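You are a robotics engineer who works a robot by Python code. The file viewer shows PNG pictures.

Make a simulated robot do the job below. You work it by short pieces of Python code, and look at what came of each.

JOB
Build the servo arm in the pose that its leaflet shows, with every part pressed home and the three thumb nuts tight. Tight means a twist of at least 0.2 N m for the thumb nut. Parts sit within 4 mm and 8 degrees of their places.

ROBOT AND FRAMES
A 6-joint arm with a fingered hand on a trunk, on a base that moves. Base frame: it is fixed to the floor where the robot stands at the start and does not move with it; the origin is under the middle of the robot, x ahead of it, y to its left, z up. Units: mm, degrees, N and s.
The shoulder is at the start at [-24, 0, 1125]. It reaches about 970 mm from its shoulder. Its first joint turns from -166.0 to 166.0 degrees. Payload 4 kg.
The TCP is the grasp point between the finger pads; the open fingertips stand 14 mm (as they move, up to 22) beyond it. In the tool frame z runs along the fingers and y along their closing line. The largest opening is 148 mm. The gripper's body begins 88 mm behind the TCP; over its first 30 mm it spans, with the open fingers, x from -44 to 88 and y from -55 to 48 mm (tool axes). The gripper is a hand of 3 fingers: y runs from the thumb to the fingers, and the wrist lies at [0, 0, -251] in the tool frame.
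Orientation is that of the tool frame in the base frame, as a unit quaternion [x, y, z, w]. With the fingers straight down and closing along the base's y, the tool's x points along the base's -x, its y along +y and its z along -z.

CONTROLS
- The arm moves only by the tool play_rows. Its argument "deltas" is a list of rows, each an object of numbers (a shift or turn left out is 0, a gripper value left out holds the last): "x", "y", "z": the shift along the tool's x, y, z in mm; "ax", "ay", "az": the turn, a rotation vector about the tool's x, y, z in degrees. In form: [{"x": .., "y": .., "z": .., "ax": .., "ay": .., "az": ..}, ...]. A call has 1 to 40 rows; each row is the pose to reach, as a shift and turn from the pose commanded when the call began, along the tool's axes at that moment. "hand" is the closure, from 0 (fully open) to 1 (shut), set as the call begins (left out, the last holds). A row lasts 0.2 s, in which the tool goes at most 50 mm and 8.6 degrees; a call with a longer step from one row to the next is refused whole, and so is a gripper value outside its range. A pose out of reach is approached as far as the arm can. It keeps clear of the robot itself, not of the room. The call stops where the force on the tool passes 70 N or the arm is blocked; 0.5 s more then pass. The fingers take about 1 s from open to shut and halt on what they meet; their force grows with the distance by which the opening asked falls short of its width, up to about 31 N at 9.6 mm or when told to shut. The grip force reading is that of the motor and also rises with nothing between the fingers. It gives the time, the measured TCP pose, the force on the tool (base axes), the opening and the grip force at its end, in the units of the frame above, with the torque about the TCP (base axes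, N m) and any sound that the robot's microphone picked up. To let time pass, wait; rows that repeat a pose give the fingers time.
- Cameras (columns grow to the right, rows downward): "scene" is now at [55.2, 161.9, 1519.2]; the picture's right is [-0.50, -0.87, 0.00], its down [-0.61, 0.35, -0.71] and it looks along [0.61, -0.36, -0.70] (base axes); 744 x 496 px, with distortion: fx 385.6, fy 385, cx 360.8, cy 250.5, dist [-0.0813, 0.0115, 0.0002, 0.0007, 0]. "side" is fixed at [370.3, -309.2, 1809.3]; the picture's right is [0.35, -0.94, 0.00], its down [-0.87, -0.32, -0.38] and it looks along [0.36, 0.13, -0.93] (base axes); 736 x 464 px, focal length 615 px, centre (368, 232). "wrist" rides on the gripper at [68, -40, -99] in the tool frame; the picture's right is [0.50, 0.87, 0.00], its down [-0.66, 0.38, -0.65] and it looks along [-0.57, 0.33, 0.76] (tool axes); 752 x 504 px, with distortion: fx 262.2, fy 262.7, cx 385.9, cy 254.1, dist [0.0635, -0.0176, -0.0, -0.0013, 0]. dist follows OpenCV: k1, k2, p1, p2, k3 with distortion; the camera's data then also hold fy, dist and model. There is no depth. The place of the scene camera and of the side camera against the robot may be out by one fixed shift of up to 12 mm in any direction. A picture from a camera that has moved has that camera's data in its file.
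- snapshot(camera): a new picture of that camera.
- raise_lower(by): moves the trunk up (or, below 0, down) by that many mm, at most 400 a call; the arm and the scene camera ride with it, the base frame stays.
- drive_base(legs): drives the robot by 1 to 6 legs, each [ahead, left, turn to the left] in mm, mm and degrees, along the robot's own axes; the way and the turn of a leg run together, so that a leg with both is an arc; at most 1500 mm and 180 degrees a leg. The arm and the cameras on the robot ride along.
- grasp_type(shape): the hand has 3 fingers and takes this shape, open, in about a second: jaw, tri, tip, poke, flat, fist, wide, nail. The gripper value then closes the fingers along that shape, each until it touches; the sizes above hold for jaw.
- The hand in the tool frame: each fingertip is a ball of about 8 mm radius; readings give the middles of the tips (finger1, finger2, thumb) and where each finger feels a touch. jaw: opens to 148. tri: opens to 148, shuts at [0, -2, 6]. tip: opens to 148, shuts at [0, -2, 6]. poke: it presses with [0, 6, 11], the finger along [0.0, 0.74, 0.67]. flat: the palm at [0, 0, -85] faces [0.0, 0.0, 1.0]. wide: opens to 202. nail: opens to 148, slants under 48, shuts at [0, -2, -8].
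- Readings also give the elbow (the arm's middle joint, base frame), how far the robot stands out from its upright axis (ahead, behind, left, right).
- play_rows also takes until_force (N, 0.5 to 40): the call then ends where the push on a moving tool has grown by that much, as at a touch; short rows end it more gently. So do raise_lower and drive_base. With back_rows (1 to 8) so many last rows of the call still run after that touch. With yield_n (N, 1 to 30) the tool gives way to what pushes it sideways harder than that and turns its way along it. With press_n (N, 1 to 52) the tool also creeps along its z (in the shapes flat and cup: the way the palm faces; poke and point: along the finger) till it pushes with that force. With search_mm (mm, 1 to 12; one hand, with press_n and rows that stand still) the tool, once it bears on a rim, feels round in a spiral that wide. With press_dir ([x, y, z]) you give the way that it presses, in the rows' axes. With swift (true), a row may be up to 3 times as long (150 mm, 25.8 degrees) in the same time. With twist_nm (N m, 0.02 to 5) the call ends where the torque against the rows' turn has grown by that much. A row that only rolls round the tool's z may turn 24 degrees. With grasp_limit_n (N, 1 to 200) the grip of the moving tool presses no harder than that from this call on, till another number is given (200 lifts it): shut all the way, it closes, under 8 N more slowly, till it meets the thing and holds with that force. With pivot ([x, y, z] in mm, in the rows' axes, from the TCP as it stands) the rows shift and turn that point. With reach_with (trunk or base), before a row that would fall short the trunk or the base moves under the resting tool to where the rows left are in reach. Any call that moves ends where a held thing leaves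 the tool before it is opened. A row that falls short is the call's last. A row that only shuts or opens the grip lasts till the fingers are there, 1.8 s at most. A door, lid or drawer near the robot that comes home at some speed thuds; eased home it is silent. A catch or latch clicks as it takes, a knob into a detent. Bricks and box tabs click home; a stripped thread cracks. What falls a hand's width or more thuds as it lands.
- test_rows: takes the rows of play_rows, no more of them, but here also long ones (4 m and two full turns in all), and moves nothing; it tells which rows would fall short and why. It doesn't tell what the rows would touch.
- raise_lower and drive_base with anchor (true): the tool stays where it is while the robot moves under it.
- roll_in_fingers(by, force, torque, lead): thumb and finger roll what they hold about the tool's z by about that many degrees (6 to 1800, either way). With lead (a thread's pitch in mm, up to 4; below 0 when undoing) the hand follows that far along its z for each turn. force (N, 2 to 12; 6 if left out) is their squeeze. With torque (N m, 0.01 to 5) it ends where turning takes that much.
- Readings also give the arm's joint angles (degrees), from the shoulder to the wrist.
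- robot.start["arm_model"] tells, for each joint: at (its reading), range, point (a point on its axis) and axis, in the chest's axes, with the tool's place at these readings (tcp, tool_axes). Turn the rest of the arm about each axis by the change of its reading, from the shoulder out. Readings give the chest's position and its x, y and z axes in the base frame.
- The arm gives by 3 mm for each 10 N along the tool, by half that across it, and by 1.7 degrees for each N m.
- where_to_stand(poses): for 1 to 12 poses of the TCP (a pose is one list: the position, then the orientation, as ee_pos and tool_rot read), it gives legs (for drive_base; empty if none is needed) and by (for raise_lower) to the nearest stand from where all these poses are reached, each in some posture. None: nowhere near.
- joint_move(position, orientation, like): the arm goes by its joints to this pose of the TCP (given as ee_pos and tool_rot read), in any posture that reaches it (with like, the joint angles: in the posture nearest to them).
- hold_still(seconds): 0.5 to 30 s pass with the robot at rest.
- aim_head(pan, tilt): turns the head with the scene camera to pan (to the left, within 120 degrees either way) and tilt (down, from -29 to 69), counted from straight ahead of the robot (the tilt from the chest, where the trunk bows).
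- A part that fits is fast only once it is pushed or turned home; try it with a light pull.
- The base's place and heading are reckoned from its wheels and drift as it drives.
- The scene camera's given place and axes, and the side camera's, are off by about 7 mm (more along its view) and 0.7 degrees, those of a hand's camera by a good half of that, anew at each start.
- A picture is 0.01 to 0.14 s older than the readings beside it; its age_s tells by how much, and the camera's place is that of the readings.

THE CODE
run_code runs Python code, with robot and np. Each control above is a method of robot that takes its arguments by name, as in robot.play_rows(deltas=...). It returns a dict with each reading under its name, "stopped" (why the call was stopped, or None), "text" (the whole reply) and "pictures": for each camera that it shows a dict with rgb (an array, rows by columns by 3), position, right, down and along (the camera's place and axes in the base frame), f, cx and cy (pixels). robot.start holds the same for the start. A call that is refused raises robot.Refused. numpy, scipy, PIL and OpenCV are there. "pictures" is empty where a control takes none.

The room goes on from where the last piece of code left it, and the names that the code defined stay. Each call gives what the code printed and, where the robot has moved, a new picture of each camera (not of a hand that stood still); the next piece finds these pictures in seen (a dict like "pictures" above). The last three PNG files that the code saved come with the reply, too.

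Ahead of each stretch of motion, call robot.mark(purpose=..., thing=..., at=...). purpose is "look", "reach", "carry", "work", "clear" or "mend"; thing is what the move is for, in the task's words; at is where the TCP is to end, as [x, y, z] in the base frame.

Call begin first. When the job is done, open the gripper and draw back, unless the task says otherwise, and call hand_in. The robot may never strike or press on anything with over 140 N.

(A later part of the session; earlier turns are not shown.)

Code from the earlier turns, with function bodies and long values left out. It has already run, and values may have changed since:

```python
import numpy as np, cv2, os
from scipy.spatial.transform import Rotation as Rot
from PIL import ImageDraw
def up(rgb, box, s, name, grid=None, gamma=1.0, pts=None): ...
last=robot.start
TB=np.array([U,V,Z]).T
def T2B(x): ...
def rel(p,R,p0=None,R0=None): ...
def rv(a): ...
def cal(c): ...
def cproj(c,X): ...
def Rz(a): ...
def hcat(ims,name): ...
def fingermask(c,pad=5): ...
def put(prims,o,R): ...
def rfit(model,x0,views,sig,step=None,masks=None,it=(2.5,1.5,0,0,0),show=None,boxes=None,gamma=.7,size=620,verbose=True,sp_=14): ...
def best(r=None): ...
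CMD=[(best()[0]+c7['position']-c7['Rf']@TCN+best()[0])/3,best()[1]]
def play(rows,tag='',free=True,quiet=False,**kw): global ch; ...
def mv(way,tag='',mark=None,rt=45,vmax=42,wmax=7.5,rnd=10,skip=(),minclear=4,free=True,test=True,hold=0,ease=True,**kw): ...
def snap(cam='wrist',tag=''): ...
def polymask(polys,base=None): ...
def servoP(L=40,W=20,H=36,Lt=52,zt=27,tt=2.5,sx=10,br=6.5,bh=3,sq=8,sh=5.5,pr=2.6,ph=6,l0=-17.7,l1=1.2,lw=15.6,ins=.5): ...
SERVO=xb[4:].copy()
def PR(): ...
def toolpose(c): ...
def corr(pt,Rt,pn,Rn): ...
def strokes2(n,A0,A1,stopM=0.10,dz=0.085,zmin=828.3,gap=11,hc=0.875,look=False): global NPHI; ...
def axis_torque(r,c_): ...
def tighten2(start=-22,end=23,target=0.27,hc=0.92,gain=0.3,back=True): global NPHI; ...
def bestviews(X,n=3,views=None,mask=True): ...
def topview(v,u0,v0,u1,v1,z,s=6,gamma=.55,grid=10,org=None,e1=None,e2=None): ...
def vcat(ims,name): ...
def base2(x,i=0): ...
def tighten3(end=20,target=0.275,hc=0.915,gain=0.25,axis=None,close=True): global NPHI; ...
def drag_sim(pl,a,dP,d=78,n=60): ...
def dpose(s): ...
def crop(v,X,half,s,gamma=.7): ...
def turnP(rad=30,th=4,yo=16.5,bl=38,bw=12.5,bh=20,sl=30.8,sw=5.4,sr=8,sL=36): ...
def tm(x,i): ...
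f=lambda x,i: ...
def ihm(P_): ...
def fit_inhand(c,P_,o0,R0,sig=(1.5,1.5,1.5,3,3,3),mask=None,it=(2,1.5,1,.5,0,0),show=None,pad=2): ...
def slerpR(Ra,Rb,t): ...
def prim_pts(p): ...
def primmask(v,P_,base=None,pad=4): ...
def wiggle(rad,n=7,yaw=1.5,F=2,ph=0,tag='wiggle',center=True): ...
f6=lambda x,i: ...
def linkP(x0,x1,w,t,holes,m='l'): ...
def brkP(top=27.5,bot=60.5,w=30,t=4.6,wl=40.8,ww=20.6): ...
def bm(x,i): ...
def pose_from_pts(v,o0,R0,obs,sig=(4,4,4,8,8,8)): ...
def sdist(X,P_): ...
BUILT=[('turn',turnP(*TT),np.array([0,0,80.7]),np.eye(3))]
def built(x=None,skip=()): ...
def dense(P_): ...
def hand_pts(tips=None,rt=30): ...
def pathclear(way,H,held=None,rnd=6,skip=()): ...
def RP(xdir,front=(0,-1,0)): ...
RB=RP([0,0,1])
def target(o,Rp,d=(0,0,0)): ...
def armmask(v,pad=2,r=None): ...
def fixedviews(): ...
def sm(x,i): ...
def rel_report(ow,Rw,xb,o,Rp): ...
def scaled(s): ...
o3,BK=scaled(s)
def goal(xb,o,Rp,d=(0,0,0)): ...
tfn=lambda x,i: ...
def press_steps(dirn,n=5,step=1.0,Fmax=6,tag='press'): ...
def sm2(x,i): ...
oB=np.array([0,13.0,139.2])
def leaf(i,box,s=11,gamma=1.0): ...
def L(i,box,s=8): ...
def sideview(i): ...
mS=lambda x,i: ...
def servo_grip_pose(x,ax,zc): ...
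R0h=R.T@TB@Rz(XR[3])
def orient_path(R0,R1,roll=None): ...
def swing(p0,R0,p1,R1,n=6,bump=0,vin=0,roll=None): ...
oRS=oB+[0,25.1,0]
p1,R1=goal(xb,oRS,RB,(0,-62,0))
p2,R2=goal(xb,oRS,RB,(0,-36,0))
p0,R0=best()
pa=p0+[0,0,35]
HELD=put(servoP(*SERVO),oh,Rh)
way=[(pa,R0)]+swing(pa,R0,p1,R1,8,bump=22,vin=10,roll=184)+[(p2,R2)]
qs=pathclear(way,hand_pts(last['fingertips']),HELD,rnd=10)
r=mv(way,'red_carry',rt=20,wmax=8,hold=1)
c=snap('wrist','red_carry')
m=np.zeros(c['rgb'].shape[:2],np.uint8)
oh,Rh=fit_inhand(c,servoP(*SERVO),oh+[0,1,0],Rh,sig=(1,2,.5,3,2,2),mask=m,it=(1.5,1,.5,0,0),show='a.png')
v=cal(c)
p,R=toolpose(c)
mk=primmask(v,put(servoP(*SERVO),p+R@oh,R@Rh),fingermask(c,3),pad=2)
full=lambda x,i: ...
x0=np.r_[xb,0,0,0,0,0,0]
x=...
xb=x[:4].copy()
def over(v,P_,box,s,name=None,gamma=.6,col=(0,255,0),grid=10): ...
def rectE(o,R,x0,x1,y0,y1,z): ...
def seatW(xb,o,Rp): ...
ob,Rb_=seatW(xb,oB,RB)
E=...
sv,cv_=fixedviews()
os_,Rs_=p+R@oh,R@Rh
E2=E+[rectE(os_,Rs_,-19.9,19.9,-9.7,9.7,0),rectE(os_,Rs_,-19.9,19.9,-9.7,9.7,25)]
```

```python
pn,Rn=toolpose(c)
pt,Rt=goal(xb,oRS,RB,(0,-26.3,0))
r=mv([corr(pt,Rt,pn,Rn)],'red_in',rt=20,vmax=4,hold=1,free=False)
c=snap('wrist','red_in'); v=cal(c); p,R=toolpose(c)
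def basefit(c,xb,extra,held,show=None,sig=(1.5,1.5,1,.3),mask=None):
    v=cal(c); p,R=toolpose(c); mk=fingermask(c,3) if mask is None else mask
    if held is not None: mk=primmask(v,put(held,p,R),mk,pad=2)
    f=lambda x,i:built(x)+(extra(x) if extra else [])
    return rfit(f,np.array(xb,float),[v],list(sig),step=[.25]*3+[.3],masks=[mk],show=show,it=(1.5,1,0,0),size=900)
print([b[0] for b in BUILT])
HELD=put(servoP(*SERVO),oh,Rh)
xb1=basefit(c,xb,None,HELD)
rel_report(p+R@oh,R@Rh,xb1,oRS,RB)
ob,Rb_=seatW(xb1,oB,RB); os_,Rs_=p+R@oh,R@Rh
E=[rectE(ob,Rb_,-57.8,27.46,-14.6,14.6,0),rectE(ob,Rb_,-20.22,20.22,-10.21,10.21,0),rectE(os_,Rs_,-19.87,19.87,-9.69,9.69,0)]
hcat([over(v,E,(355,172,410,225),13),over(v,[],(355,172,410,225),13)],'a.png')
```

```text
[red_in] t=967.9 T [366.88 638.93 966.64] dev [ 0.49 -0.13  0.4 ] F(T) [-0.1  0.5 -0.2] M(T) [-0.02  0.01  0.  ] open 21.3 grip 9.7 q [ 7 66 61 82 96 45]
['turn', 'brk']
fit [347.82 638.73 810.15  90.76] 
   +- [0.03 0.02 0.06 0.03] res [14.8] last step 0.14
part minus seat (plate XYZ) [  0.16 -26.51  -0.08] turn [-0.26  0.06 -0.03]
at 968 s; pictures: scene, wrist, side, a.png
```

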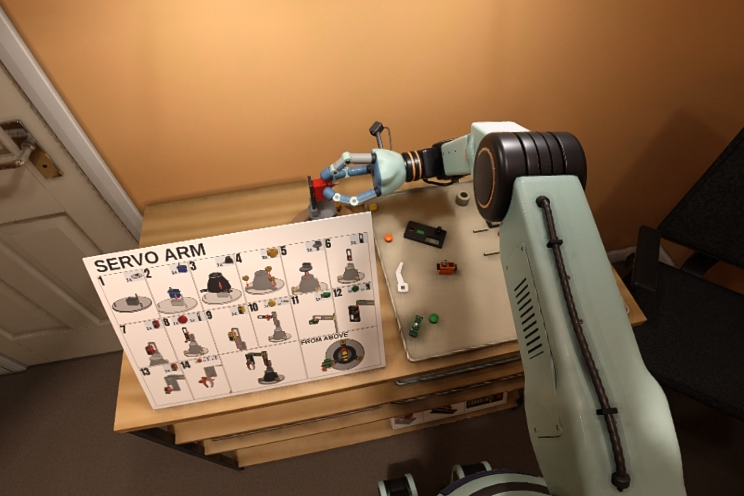

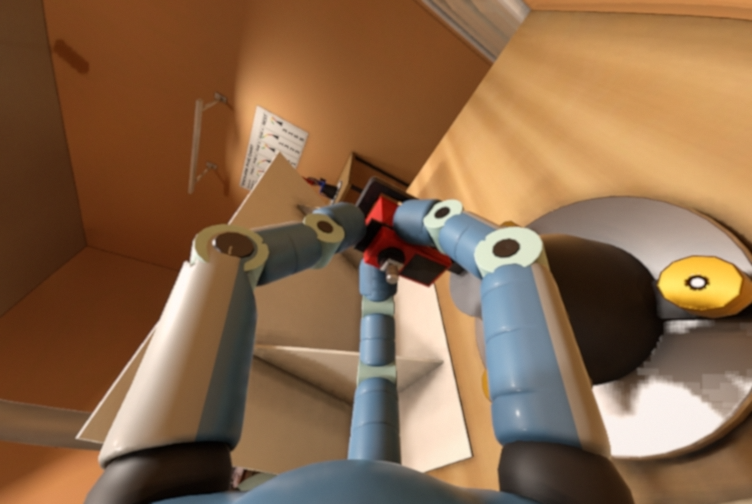

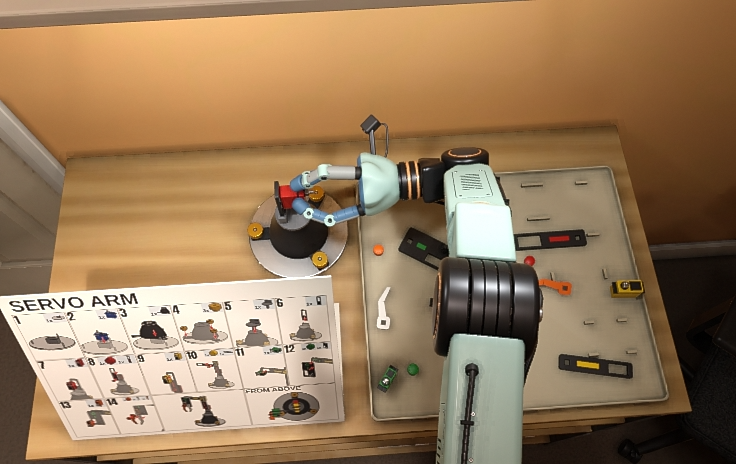

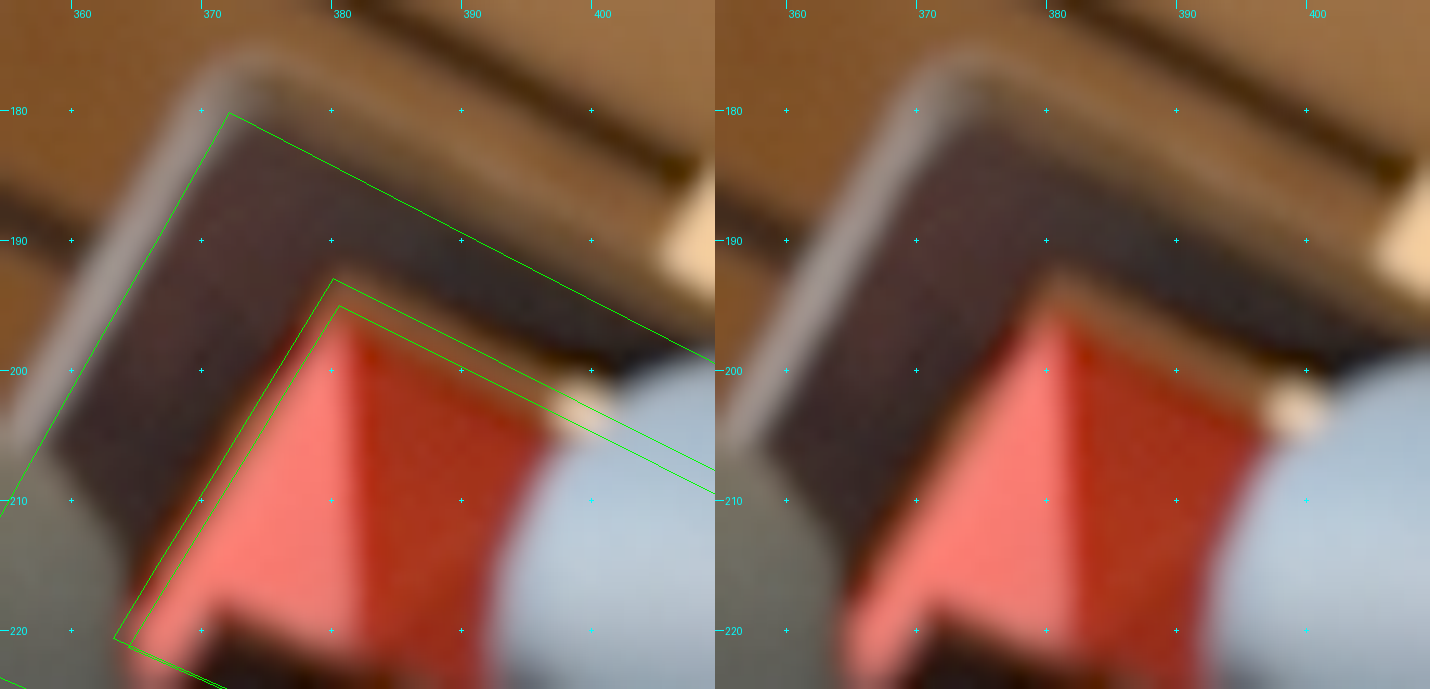

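```python
xb=xb1
def PD(x,y,z): return TB@Rz(xb[3])@np.array([x,y,z],float)
def slide(pts,tag,F=2.5,hold=0,**kw):
    """rows through offsets given in the plate's axes from the commanded pose"""
    rows=[rel(CMD[0]+PD(*q),CMD[1],*CMD) for q in pts]
    if F: kw['until_force']=F
    p0=best()[0]; r=play(rows+[rows[-1]]*hold,tag,free=False,**kw); print('   went (plate XYZ)',((TB@Rz(xb[3])).T@(best()[0]-p0)).round(1)); return r
r=slide([(.3,y,0) for y in (.7,1.4,2.1,2.8,3.5,4.3,5.3,6.5,8,10,12,14,15.5,16.5,17.2)],'red_in2',F=2.2)
c=snap('wrist','red_in2'); v=cal(c); p,R=toolpose(c)
xb1=basefit(c,xb,None,HELD); rel_report(p+R@oh,R@Rh,xb1,oRS,RB)
over(v,[],(330,160,480,300),7,'a.png')
print(r['fingertips'],r.get('touch'))
```

```text
[red_in2] t=971.2 T [349.29 639.02 966.97] dev [ 0.1  -0.11  0.73] F(T) [-0.6  0.1  0. ] M(T) [-0.01 -0.03  0.  ] open 22.1 grip 10.2 q [ 5 66 62 83 95 44]
   went (plate XYZ) [ 0.3 17.6  0.3]
fit [347.49 638.42 810.    90.59] 
   +- [0.02 0.02 0.06 0.04] res [11.2] last step 0.03
part minus seat (plate XYZ) [ 0.48 -9.44  0.55] turn [-0.25  0.03  0.19]
[[14.6, 9.4, 4.7], [-16.6, 9.1, 4.8], [-0.2, -14.7, 5.0]] [[10.2, 9.6, 5.0], [-10.9, 9.0, 4.8], [0.0, -9.0, 5.2]]
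at 971 s; pictures: scene, wrist, side, a.png
```

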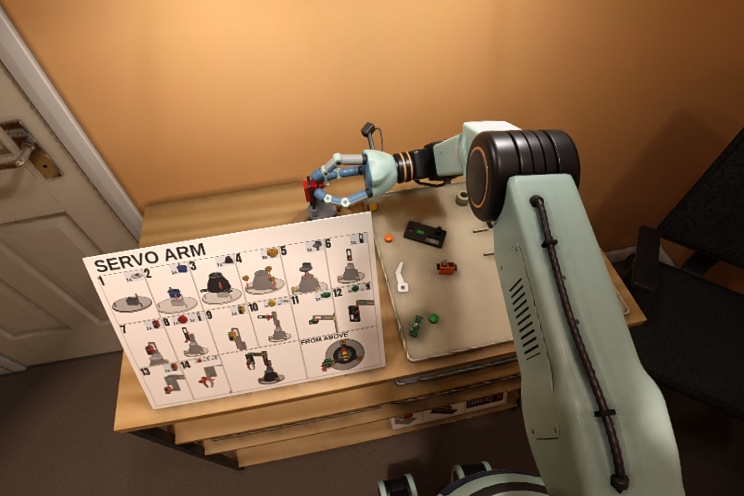

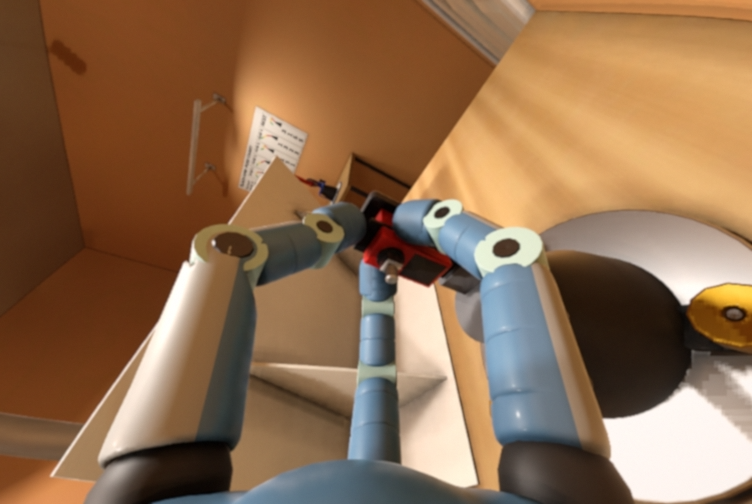

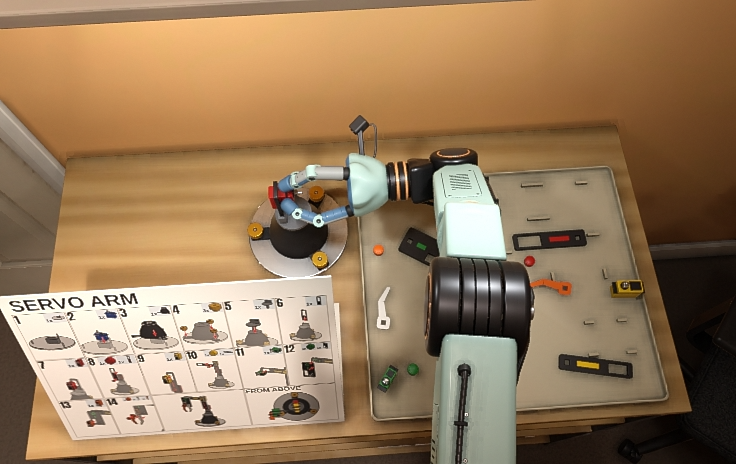

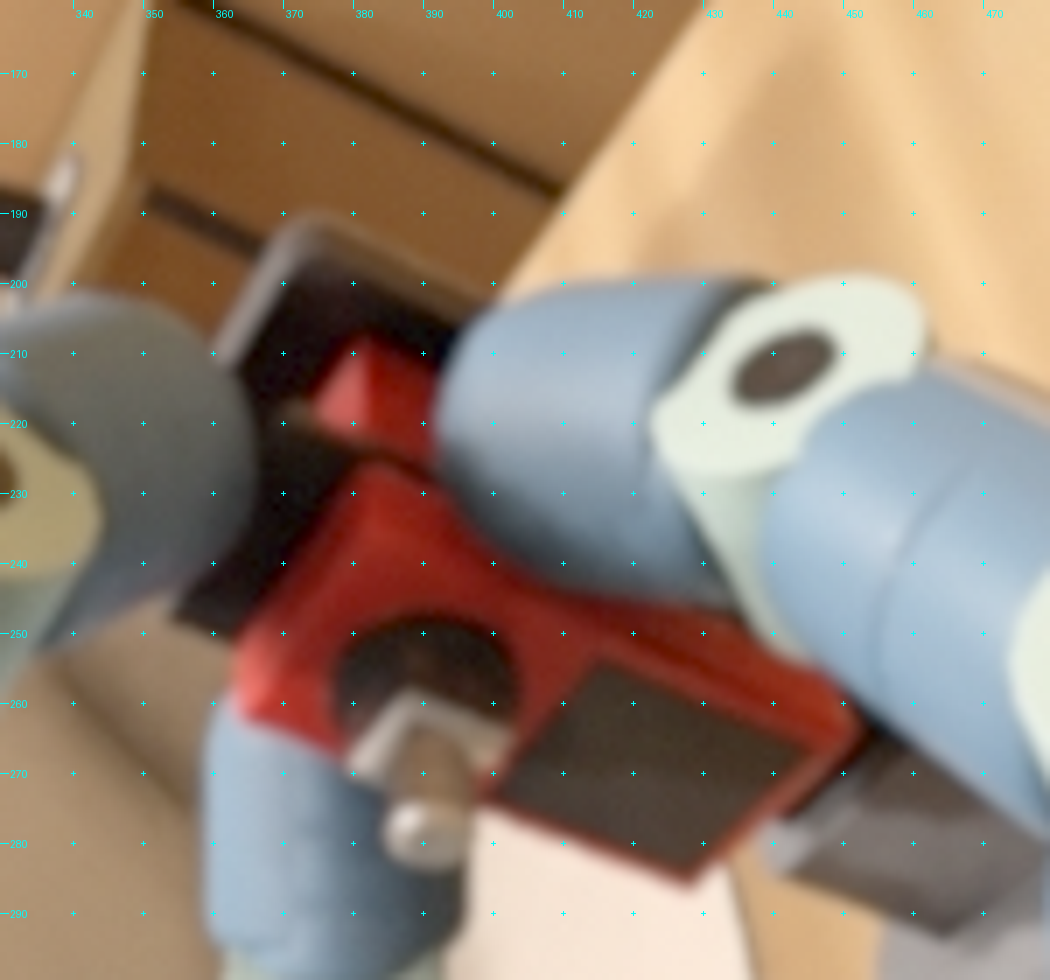

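```python
xb=xb1
r=slide([(0,.8,-.3),(0,1.6,-.5)],'red_in3',F=0)
robot.mark(purpose='work',thing='red servo',at=[float(x) for x in CMD[0]+PD(24.8,-11,-6.5)])
pts=[(0,0,0),(0,-1,0),(0,-8,-1),(1,-16,-4),(7,-20,-6.5),(17,-20,-6.5),(24.3,-19.5,-6.5),(24.8,-18.5,-6.5)]
r=slide(pts,'red_tip',F=0,hold=1,hand=.72)
print(r['fingertips'])
c=snap('wrist','red_tip'); v=cal(c); p,R=toolpose(c)
xb1=basefit(c,xb,None,None)
Rb=TB@Rz(xb1[3]); print('tips (plate)',[(Rb.T@(p+R@np.array(t)-T2B(xb1[:3]))).round(1) for t in r['fingertips']])
over(v,[],(320,170,480,330),6,'a.png')
```

```text
[red_in3] t=971.9 T [347.93 639.7  964.85] dev [ 0.34  0.58 -0.88] F(T) [ 0.3 -0.4  0.3] M(T) [-0.01 -0.02  0.03] open 22.1 grip 10.0 q [ 5 66 62 83 95 44]
   went (plate XYZ) [ 0.7  1.4 -2.1]
[red_tip] t=974.8 T [368.77 661.04 960.02] dev [ 2.93 -3.06  0.79] F(T) [ 4.4 -5.7  1.9] M(T) [-0.16 -0.06  0.22] open 43.7 grip 0.0 q [ 6 72 50 82 97 51]
   went (plate XYZ) [ 21.1 -21.1  -4.8]
[[25.2, 13.5, 5.1], [-31.6, 12.2, 6.5], [-0.2, -28.5, 5.1]]
fit [347.51 638.32 809.96  90.37] 
   +- [0.04 0.03 0.07 0.04] res [17.5] last step 0.04
tips (plate) [array([ 48. , -16.5, 135.8]), array([ -8.8, -15.2, 137.7]), array([ 23. , -14.9, 178.1])]
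at 975 s; pictures: scene, wrist, side, a.png
```

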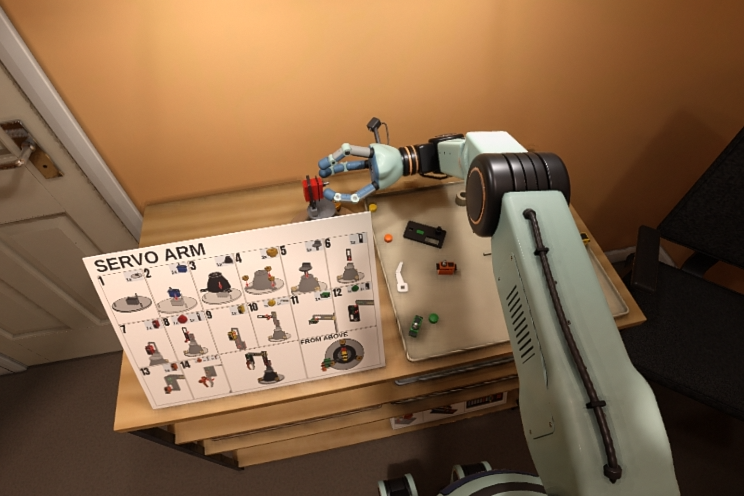

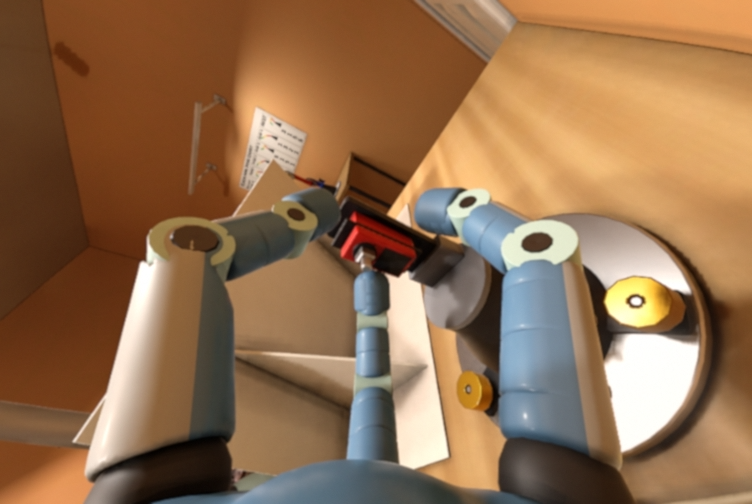

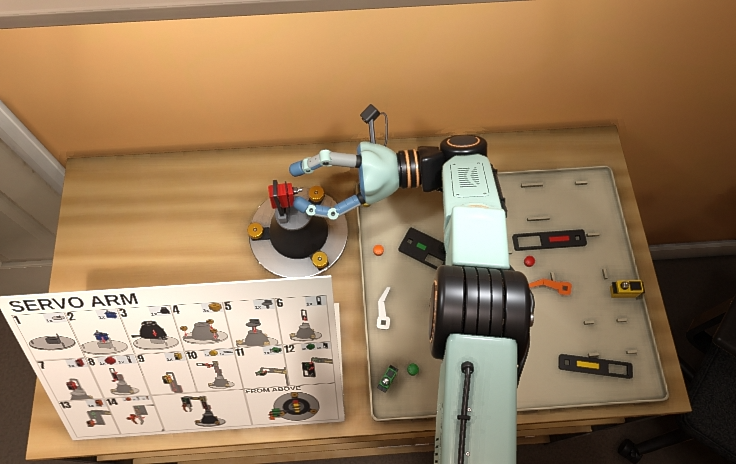

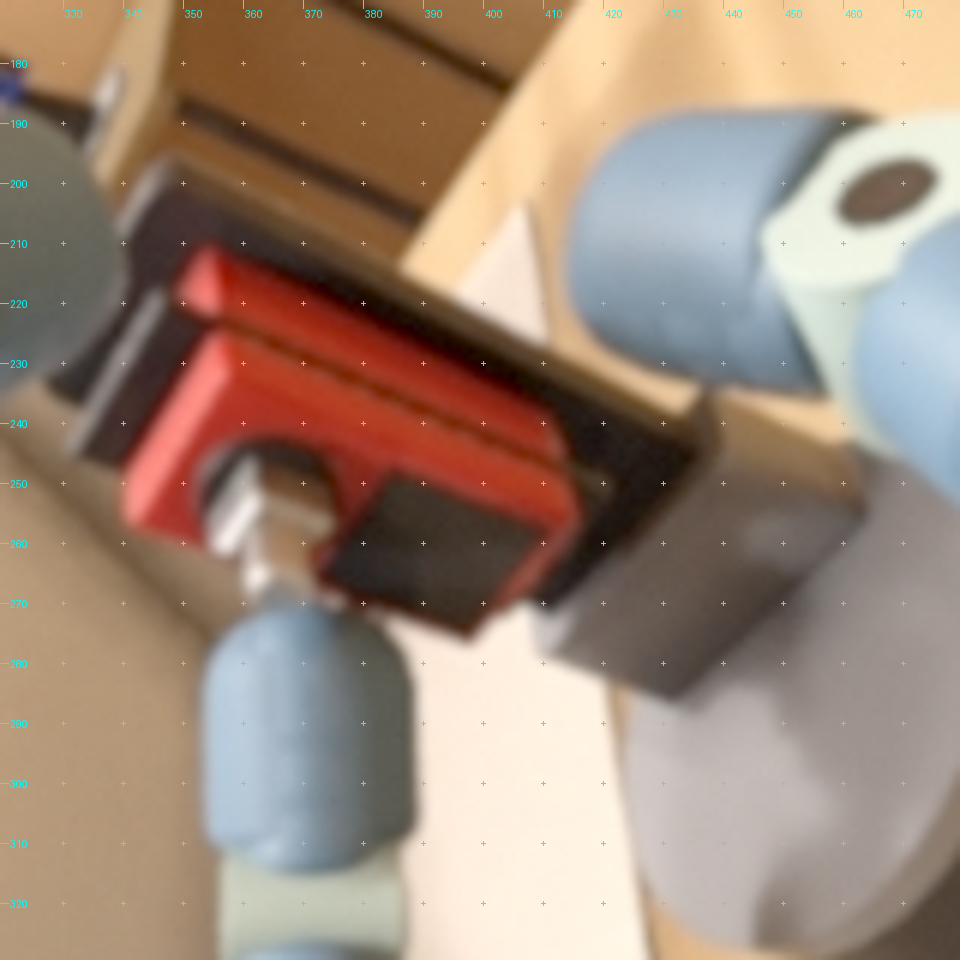

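```python
print(r.get('touch'),r['wrist_force'],r['torque'])
mk=fingermask(c,2)
def sm3(x,i):
    ob,Rb_=seatW(xb1,oB+x[6:9],rv(x[9:12])@RB); os_,Rs_=seatW(xb1,oRS+x[:3],rv(x[3:6])@RB)
    return put(brkP(*BK),ob,Rb_)+put(servoP(*SERVO),os_,Rs_)
m=polymask([[(300,170),(338,195),(342,218),(322,238),(300,250)],[(352,278),(364,269),(380,270),(390,285),(390,340),(350,340)],[(412,205),(425,186),(480,180),(480,250),(430,238),(414,225)]])
xs=rfit(sm3,np.r_[0,-10,0,0,0,0,0,0,0,0,0,0.],[v],[1,4,1,4,2,4,1,1,.5,2,2,2],step=[.25]*3+[.5]*3+[.25]*3+[.5]*3,masks=[m],show='a.png',size=900)
sv,cv_=fixedviews()
hcat([over(w,[],np.r_[cproj(w,ob)[0]-[18,25],cproj(w,ob)[0]+[42,30]],12) for w in (sv,cv_)],'b.png')
```

```text
[None, [-27.7, 16.5, 16.5], None] [-3.3, -6.4, 1.9] [-0.12, 0.12, 0.22]
fit [ 1.12 -8.67  0.87  2.88  1.59  2.46  1.5   1.41 -0.45 -1.01  1.41 -0.91] 
   +- [0.1  0.12 0.12 0.18 0.17 0.18 0.24 0.36 0.19 0.66 0.44 0.52] res [13.1] last step 0.77
at 975 s; pictures: a.png, b.png
```

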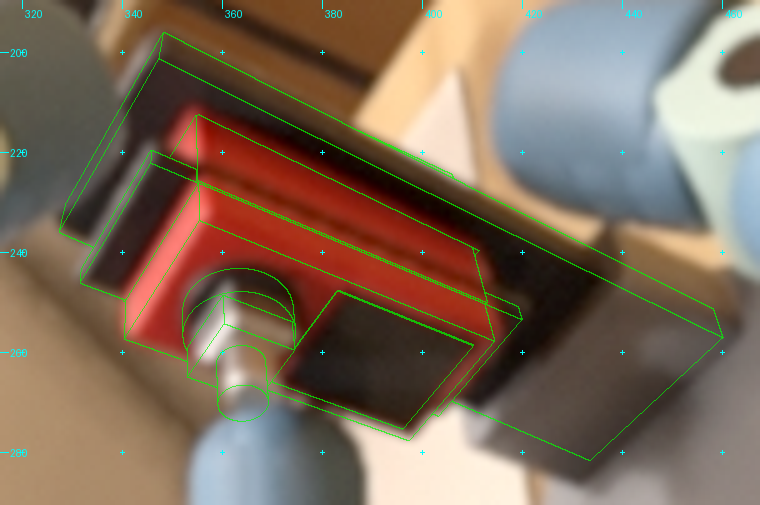

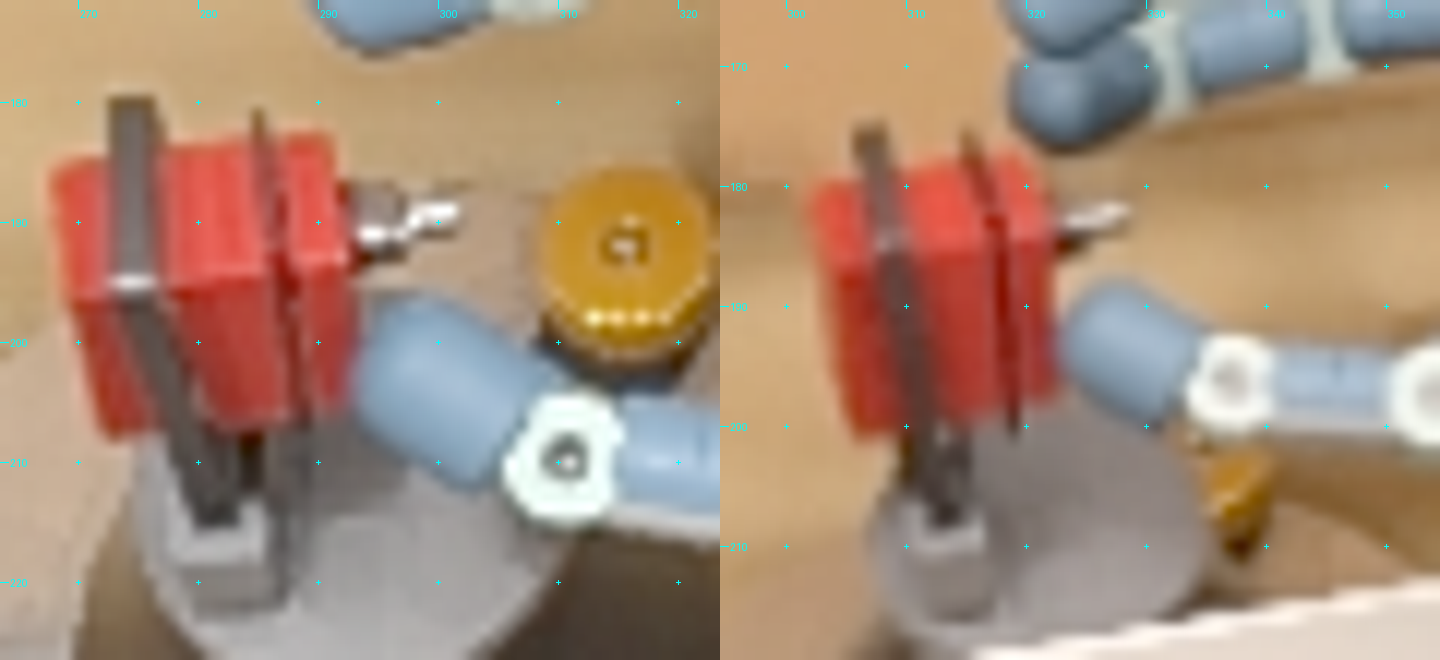

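```python
robot.mark(purpose='mend',thing='red servo',at=[float(x) for x in CMD[0]+PD(-1,-7,-1)])
r=slide([(-2,-4,0),(-1.5,-7,-1)],'red_tip2',F=0,hold=1)
print(r['fingertips'],r.get('touch'))
c=snap('wrist','red_tip2'); v=cal(c); p,R=toolpose(c)
xb1=basefit(c,xb,None,None)
Rb=TB@Rz(xb1[3]); print('tips (plate)',[(Rb.T@(p+R@np.array(t)-T2B(xb1[:3]))).round(1) for t in r['fingertips']])
sv,cv_=fixedviews()
hcat([over(w,[],np.r_[cproj(w,ob)[0]-[18,25],cproj(w,ob)[0]+[42,30]],10) for w in (sv,cv_)]+[over(v,[],(330,180,440,300),4.6)],'a.png')
```

```text
[red_tip2] t=975.8 T [373.22 662.34 958.54] dev [ 0.37 -0.33  0.3 ] F(T) [0.5 0.6 0.1] M(T) [ 0.01 -0.02 -0.01] open 41.9 grip 0.1 q [ 7 72 50 82 97 50]
   went (plate XYZ) [ 1.3 -4.5 -1.5]
[[25.2, 13.5, 5.1], [-23.0, 13.4, 5.2], [-0.2, -28.5, 5.1]] None
fit [347.31 638.57 809.61  90.49] 
   +- [0.03 0.03 0.07 0.04] res [14.4] last step 0.04
tips (plate) [array([ 49. , -21.3, 134.7]), array([  0.8, -20.8, 135. ]), array([ 23.8, -19.4, 176.8])]
at 976 s; pictures: scene, wrist, side, a.png
```

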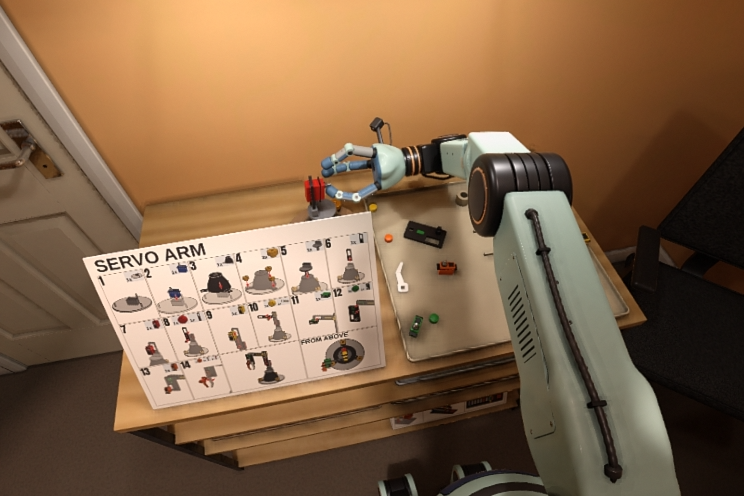

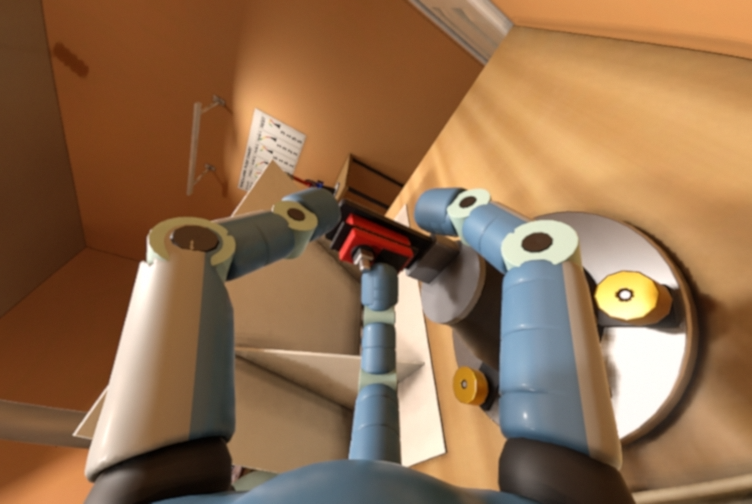

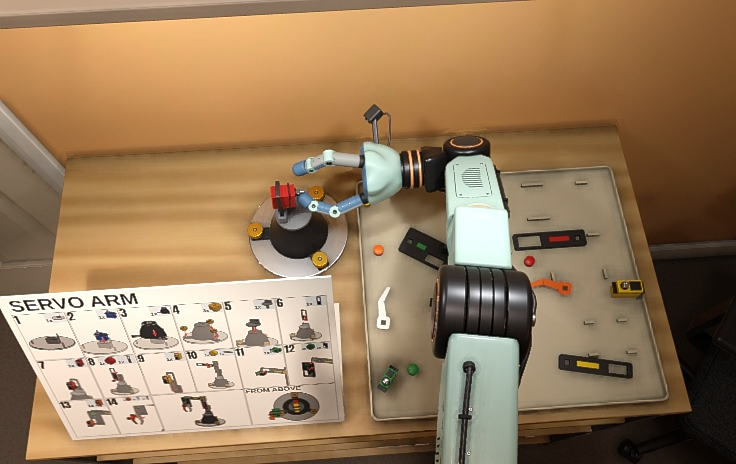

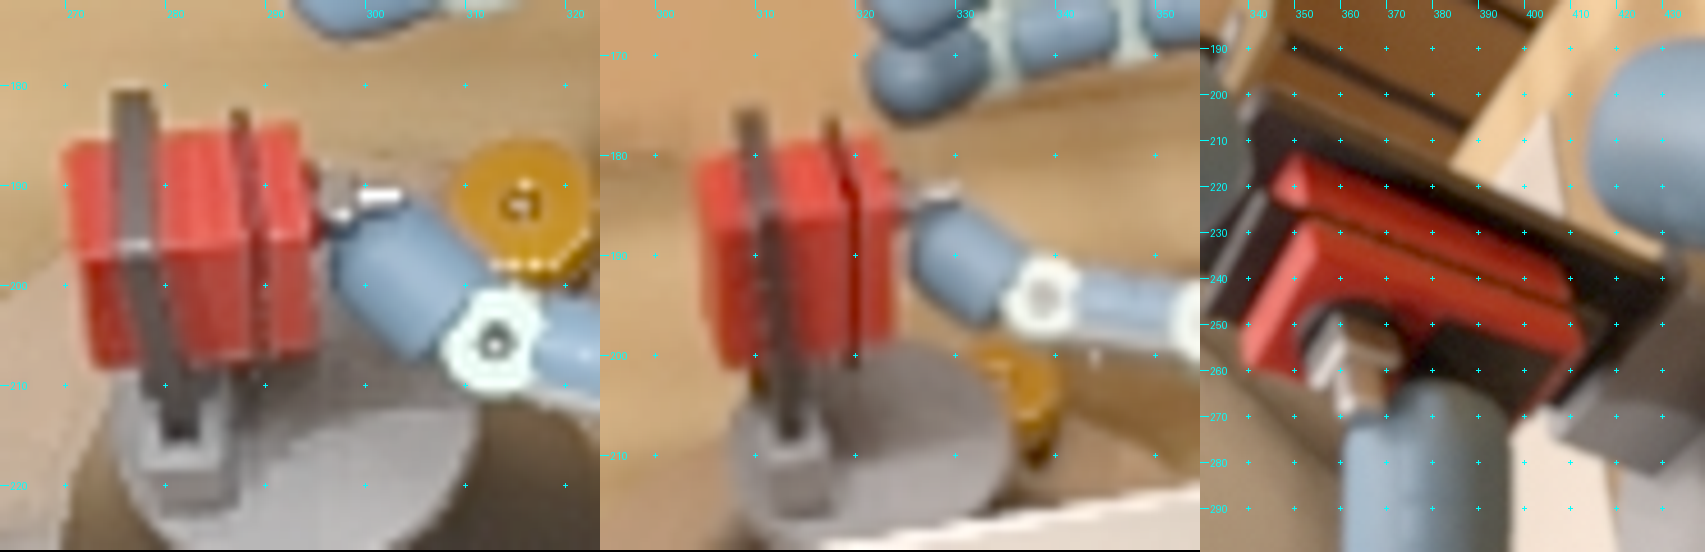

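```python
xb=xb1
robot.mark(purpose='work',thing='red servo',at=[float(x) for x in CMD[0]+PD(0,14,0)])
r=slide([(0,y,.5) for y in (1.5,3,4.5,6,7.5,9,10.2,11.2,12,12.7,13.4,14,14.6,15.2)],'red_push',F=2.5)
def state(tag,box=(320,180,440,300),fit=True):
    global c,v,xb1,p,R
    c=snap('wrist',tag); v=cal(c); p,R=toolpose(c)
    if fit: xb1=basefit(c,xb,None,None)
    Rb=TB@Rz(xb1[3]); print('tips (plate)',[(Rb.T@(p+R@np.array(t)-T2B(xb1[:3]))).round(1) for t in last['fingertips']],last.get('touch'))
    sv,cv_=fixedviews()
    hcat([over(w,[],np.r_[cproj(w,p)[0]-[40,25],cproj(w,p)[0]+[20,35]],9) for w in (sv,cv_)]+[over(v,[],box,540/(box[3]-box[1]))],'a.png')
state('red_push')
```

```text
[red_push] t=978.8 T [358.43 662.33 958.95] dev [ 0.78 -0.22  0.22] F(T) [ 0.4 -0.4 -0.3] M(T) [ 0.   -0.01 -0.01] open 43.1 grip 0.0 q [ 6 71 51 83 96 50]
   went (plate XYZ) [ 0.1 14.8  0.4]
fit [347.22 638.22 809.81  90.33] 
   +- [0.02 0.02 0.05 0.03] res [13.8] last step 0.07
tips (plate) [array([ 49.3,  -6.8, 135.5]), array([  0.5,  -5.1, 135.5]), array([ 24.1,  -5. , 177.5])] None
at 979 s; pictures: scene, wrist, side, a.png
```

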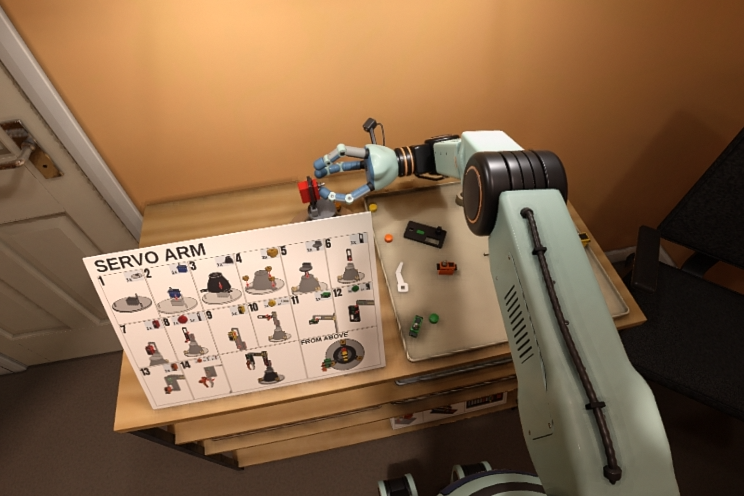

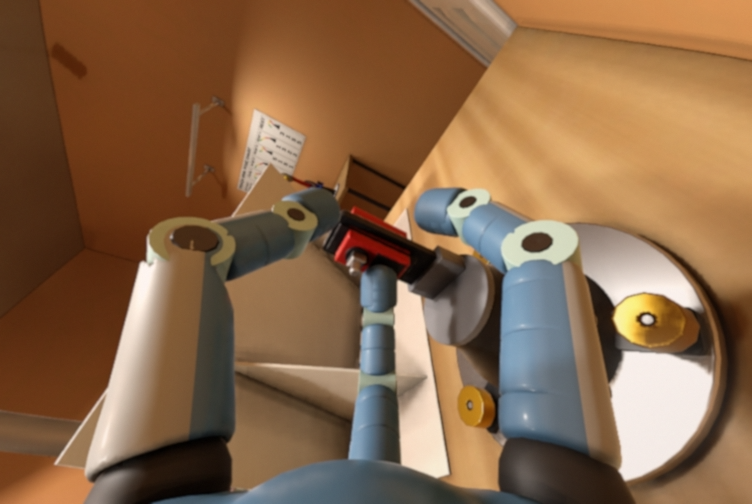

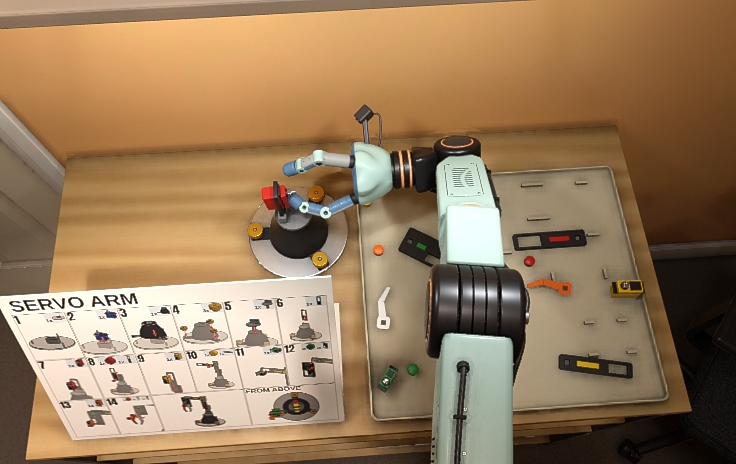

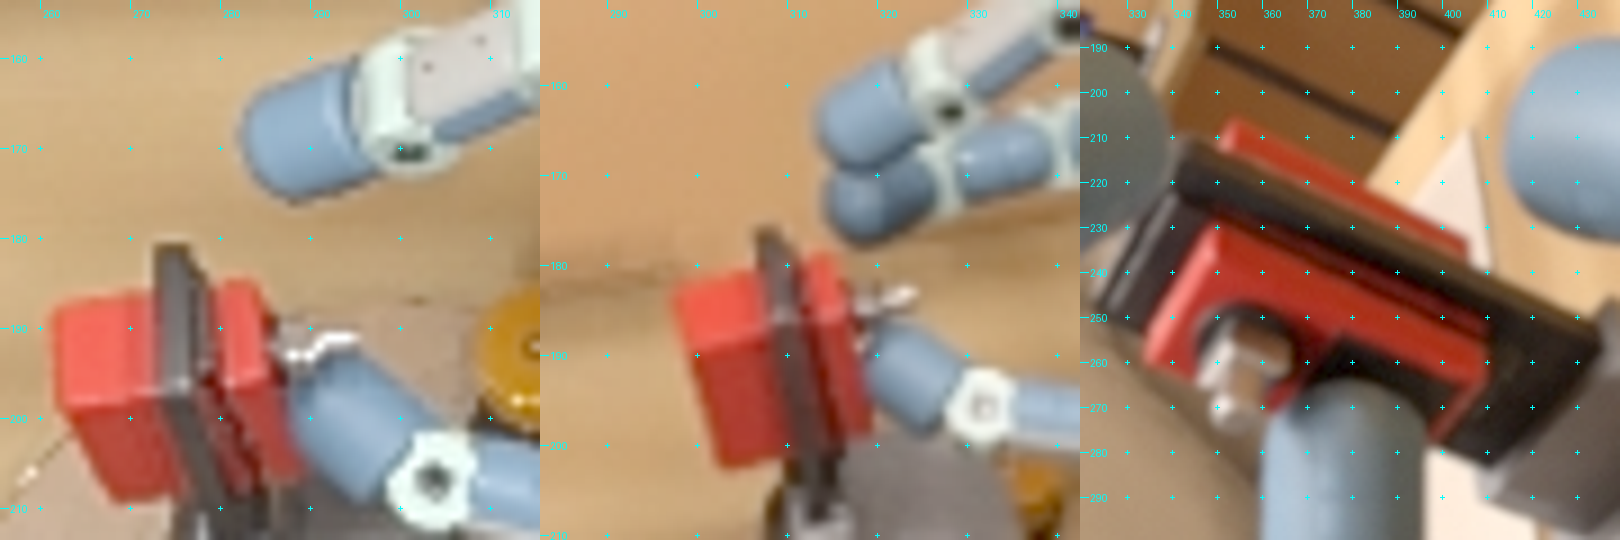

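```python
r=press_steps(PD(0,1,0),n=7,step=1.0,Fmax=4.5,tag='red_press')
state('red_press')
```

```text
went 0.7 F 0.5 [ 0.5  0.9 -0.4]  
went 2.3 F 0.7 [ 0.7  0.  -1. ]  
went 2.4 F 1.9 [1.9 0.2 0.1]  
went 2.8 F 3.4 [ 3.4 -0.4 -0.4] snap 
fit [347.24 638.62 810.33  90.43] 
   +- [0.02 0.02 0.04 0.03] res [12.9] last step 0.04
tips (plate) [array([ 49.5,  -3.8, 134.9]), array([ -0.2,  -3. , 134.1]), array([ 24.3,  -2. , 177. ])] [None, [-23.2, 14.9, 14.2], None]
at 981 s; pictures: scene, wrist, side, a.png
```

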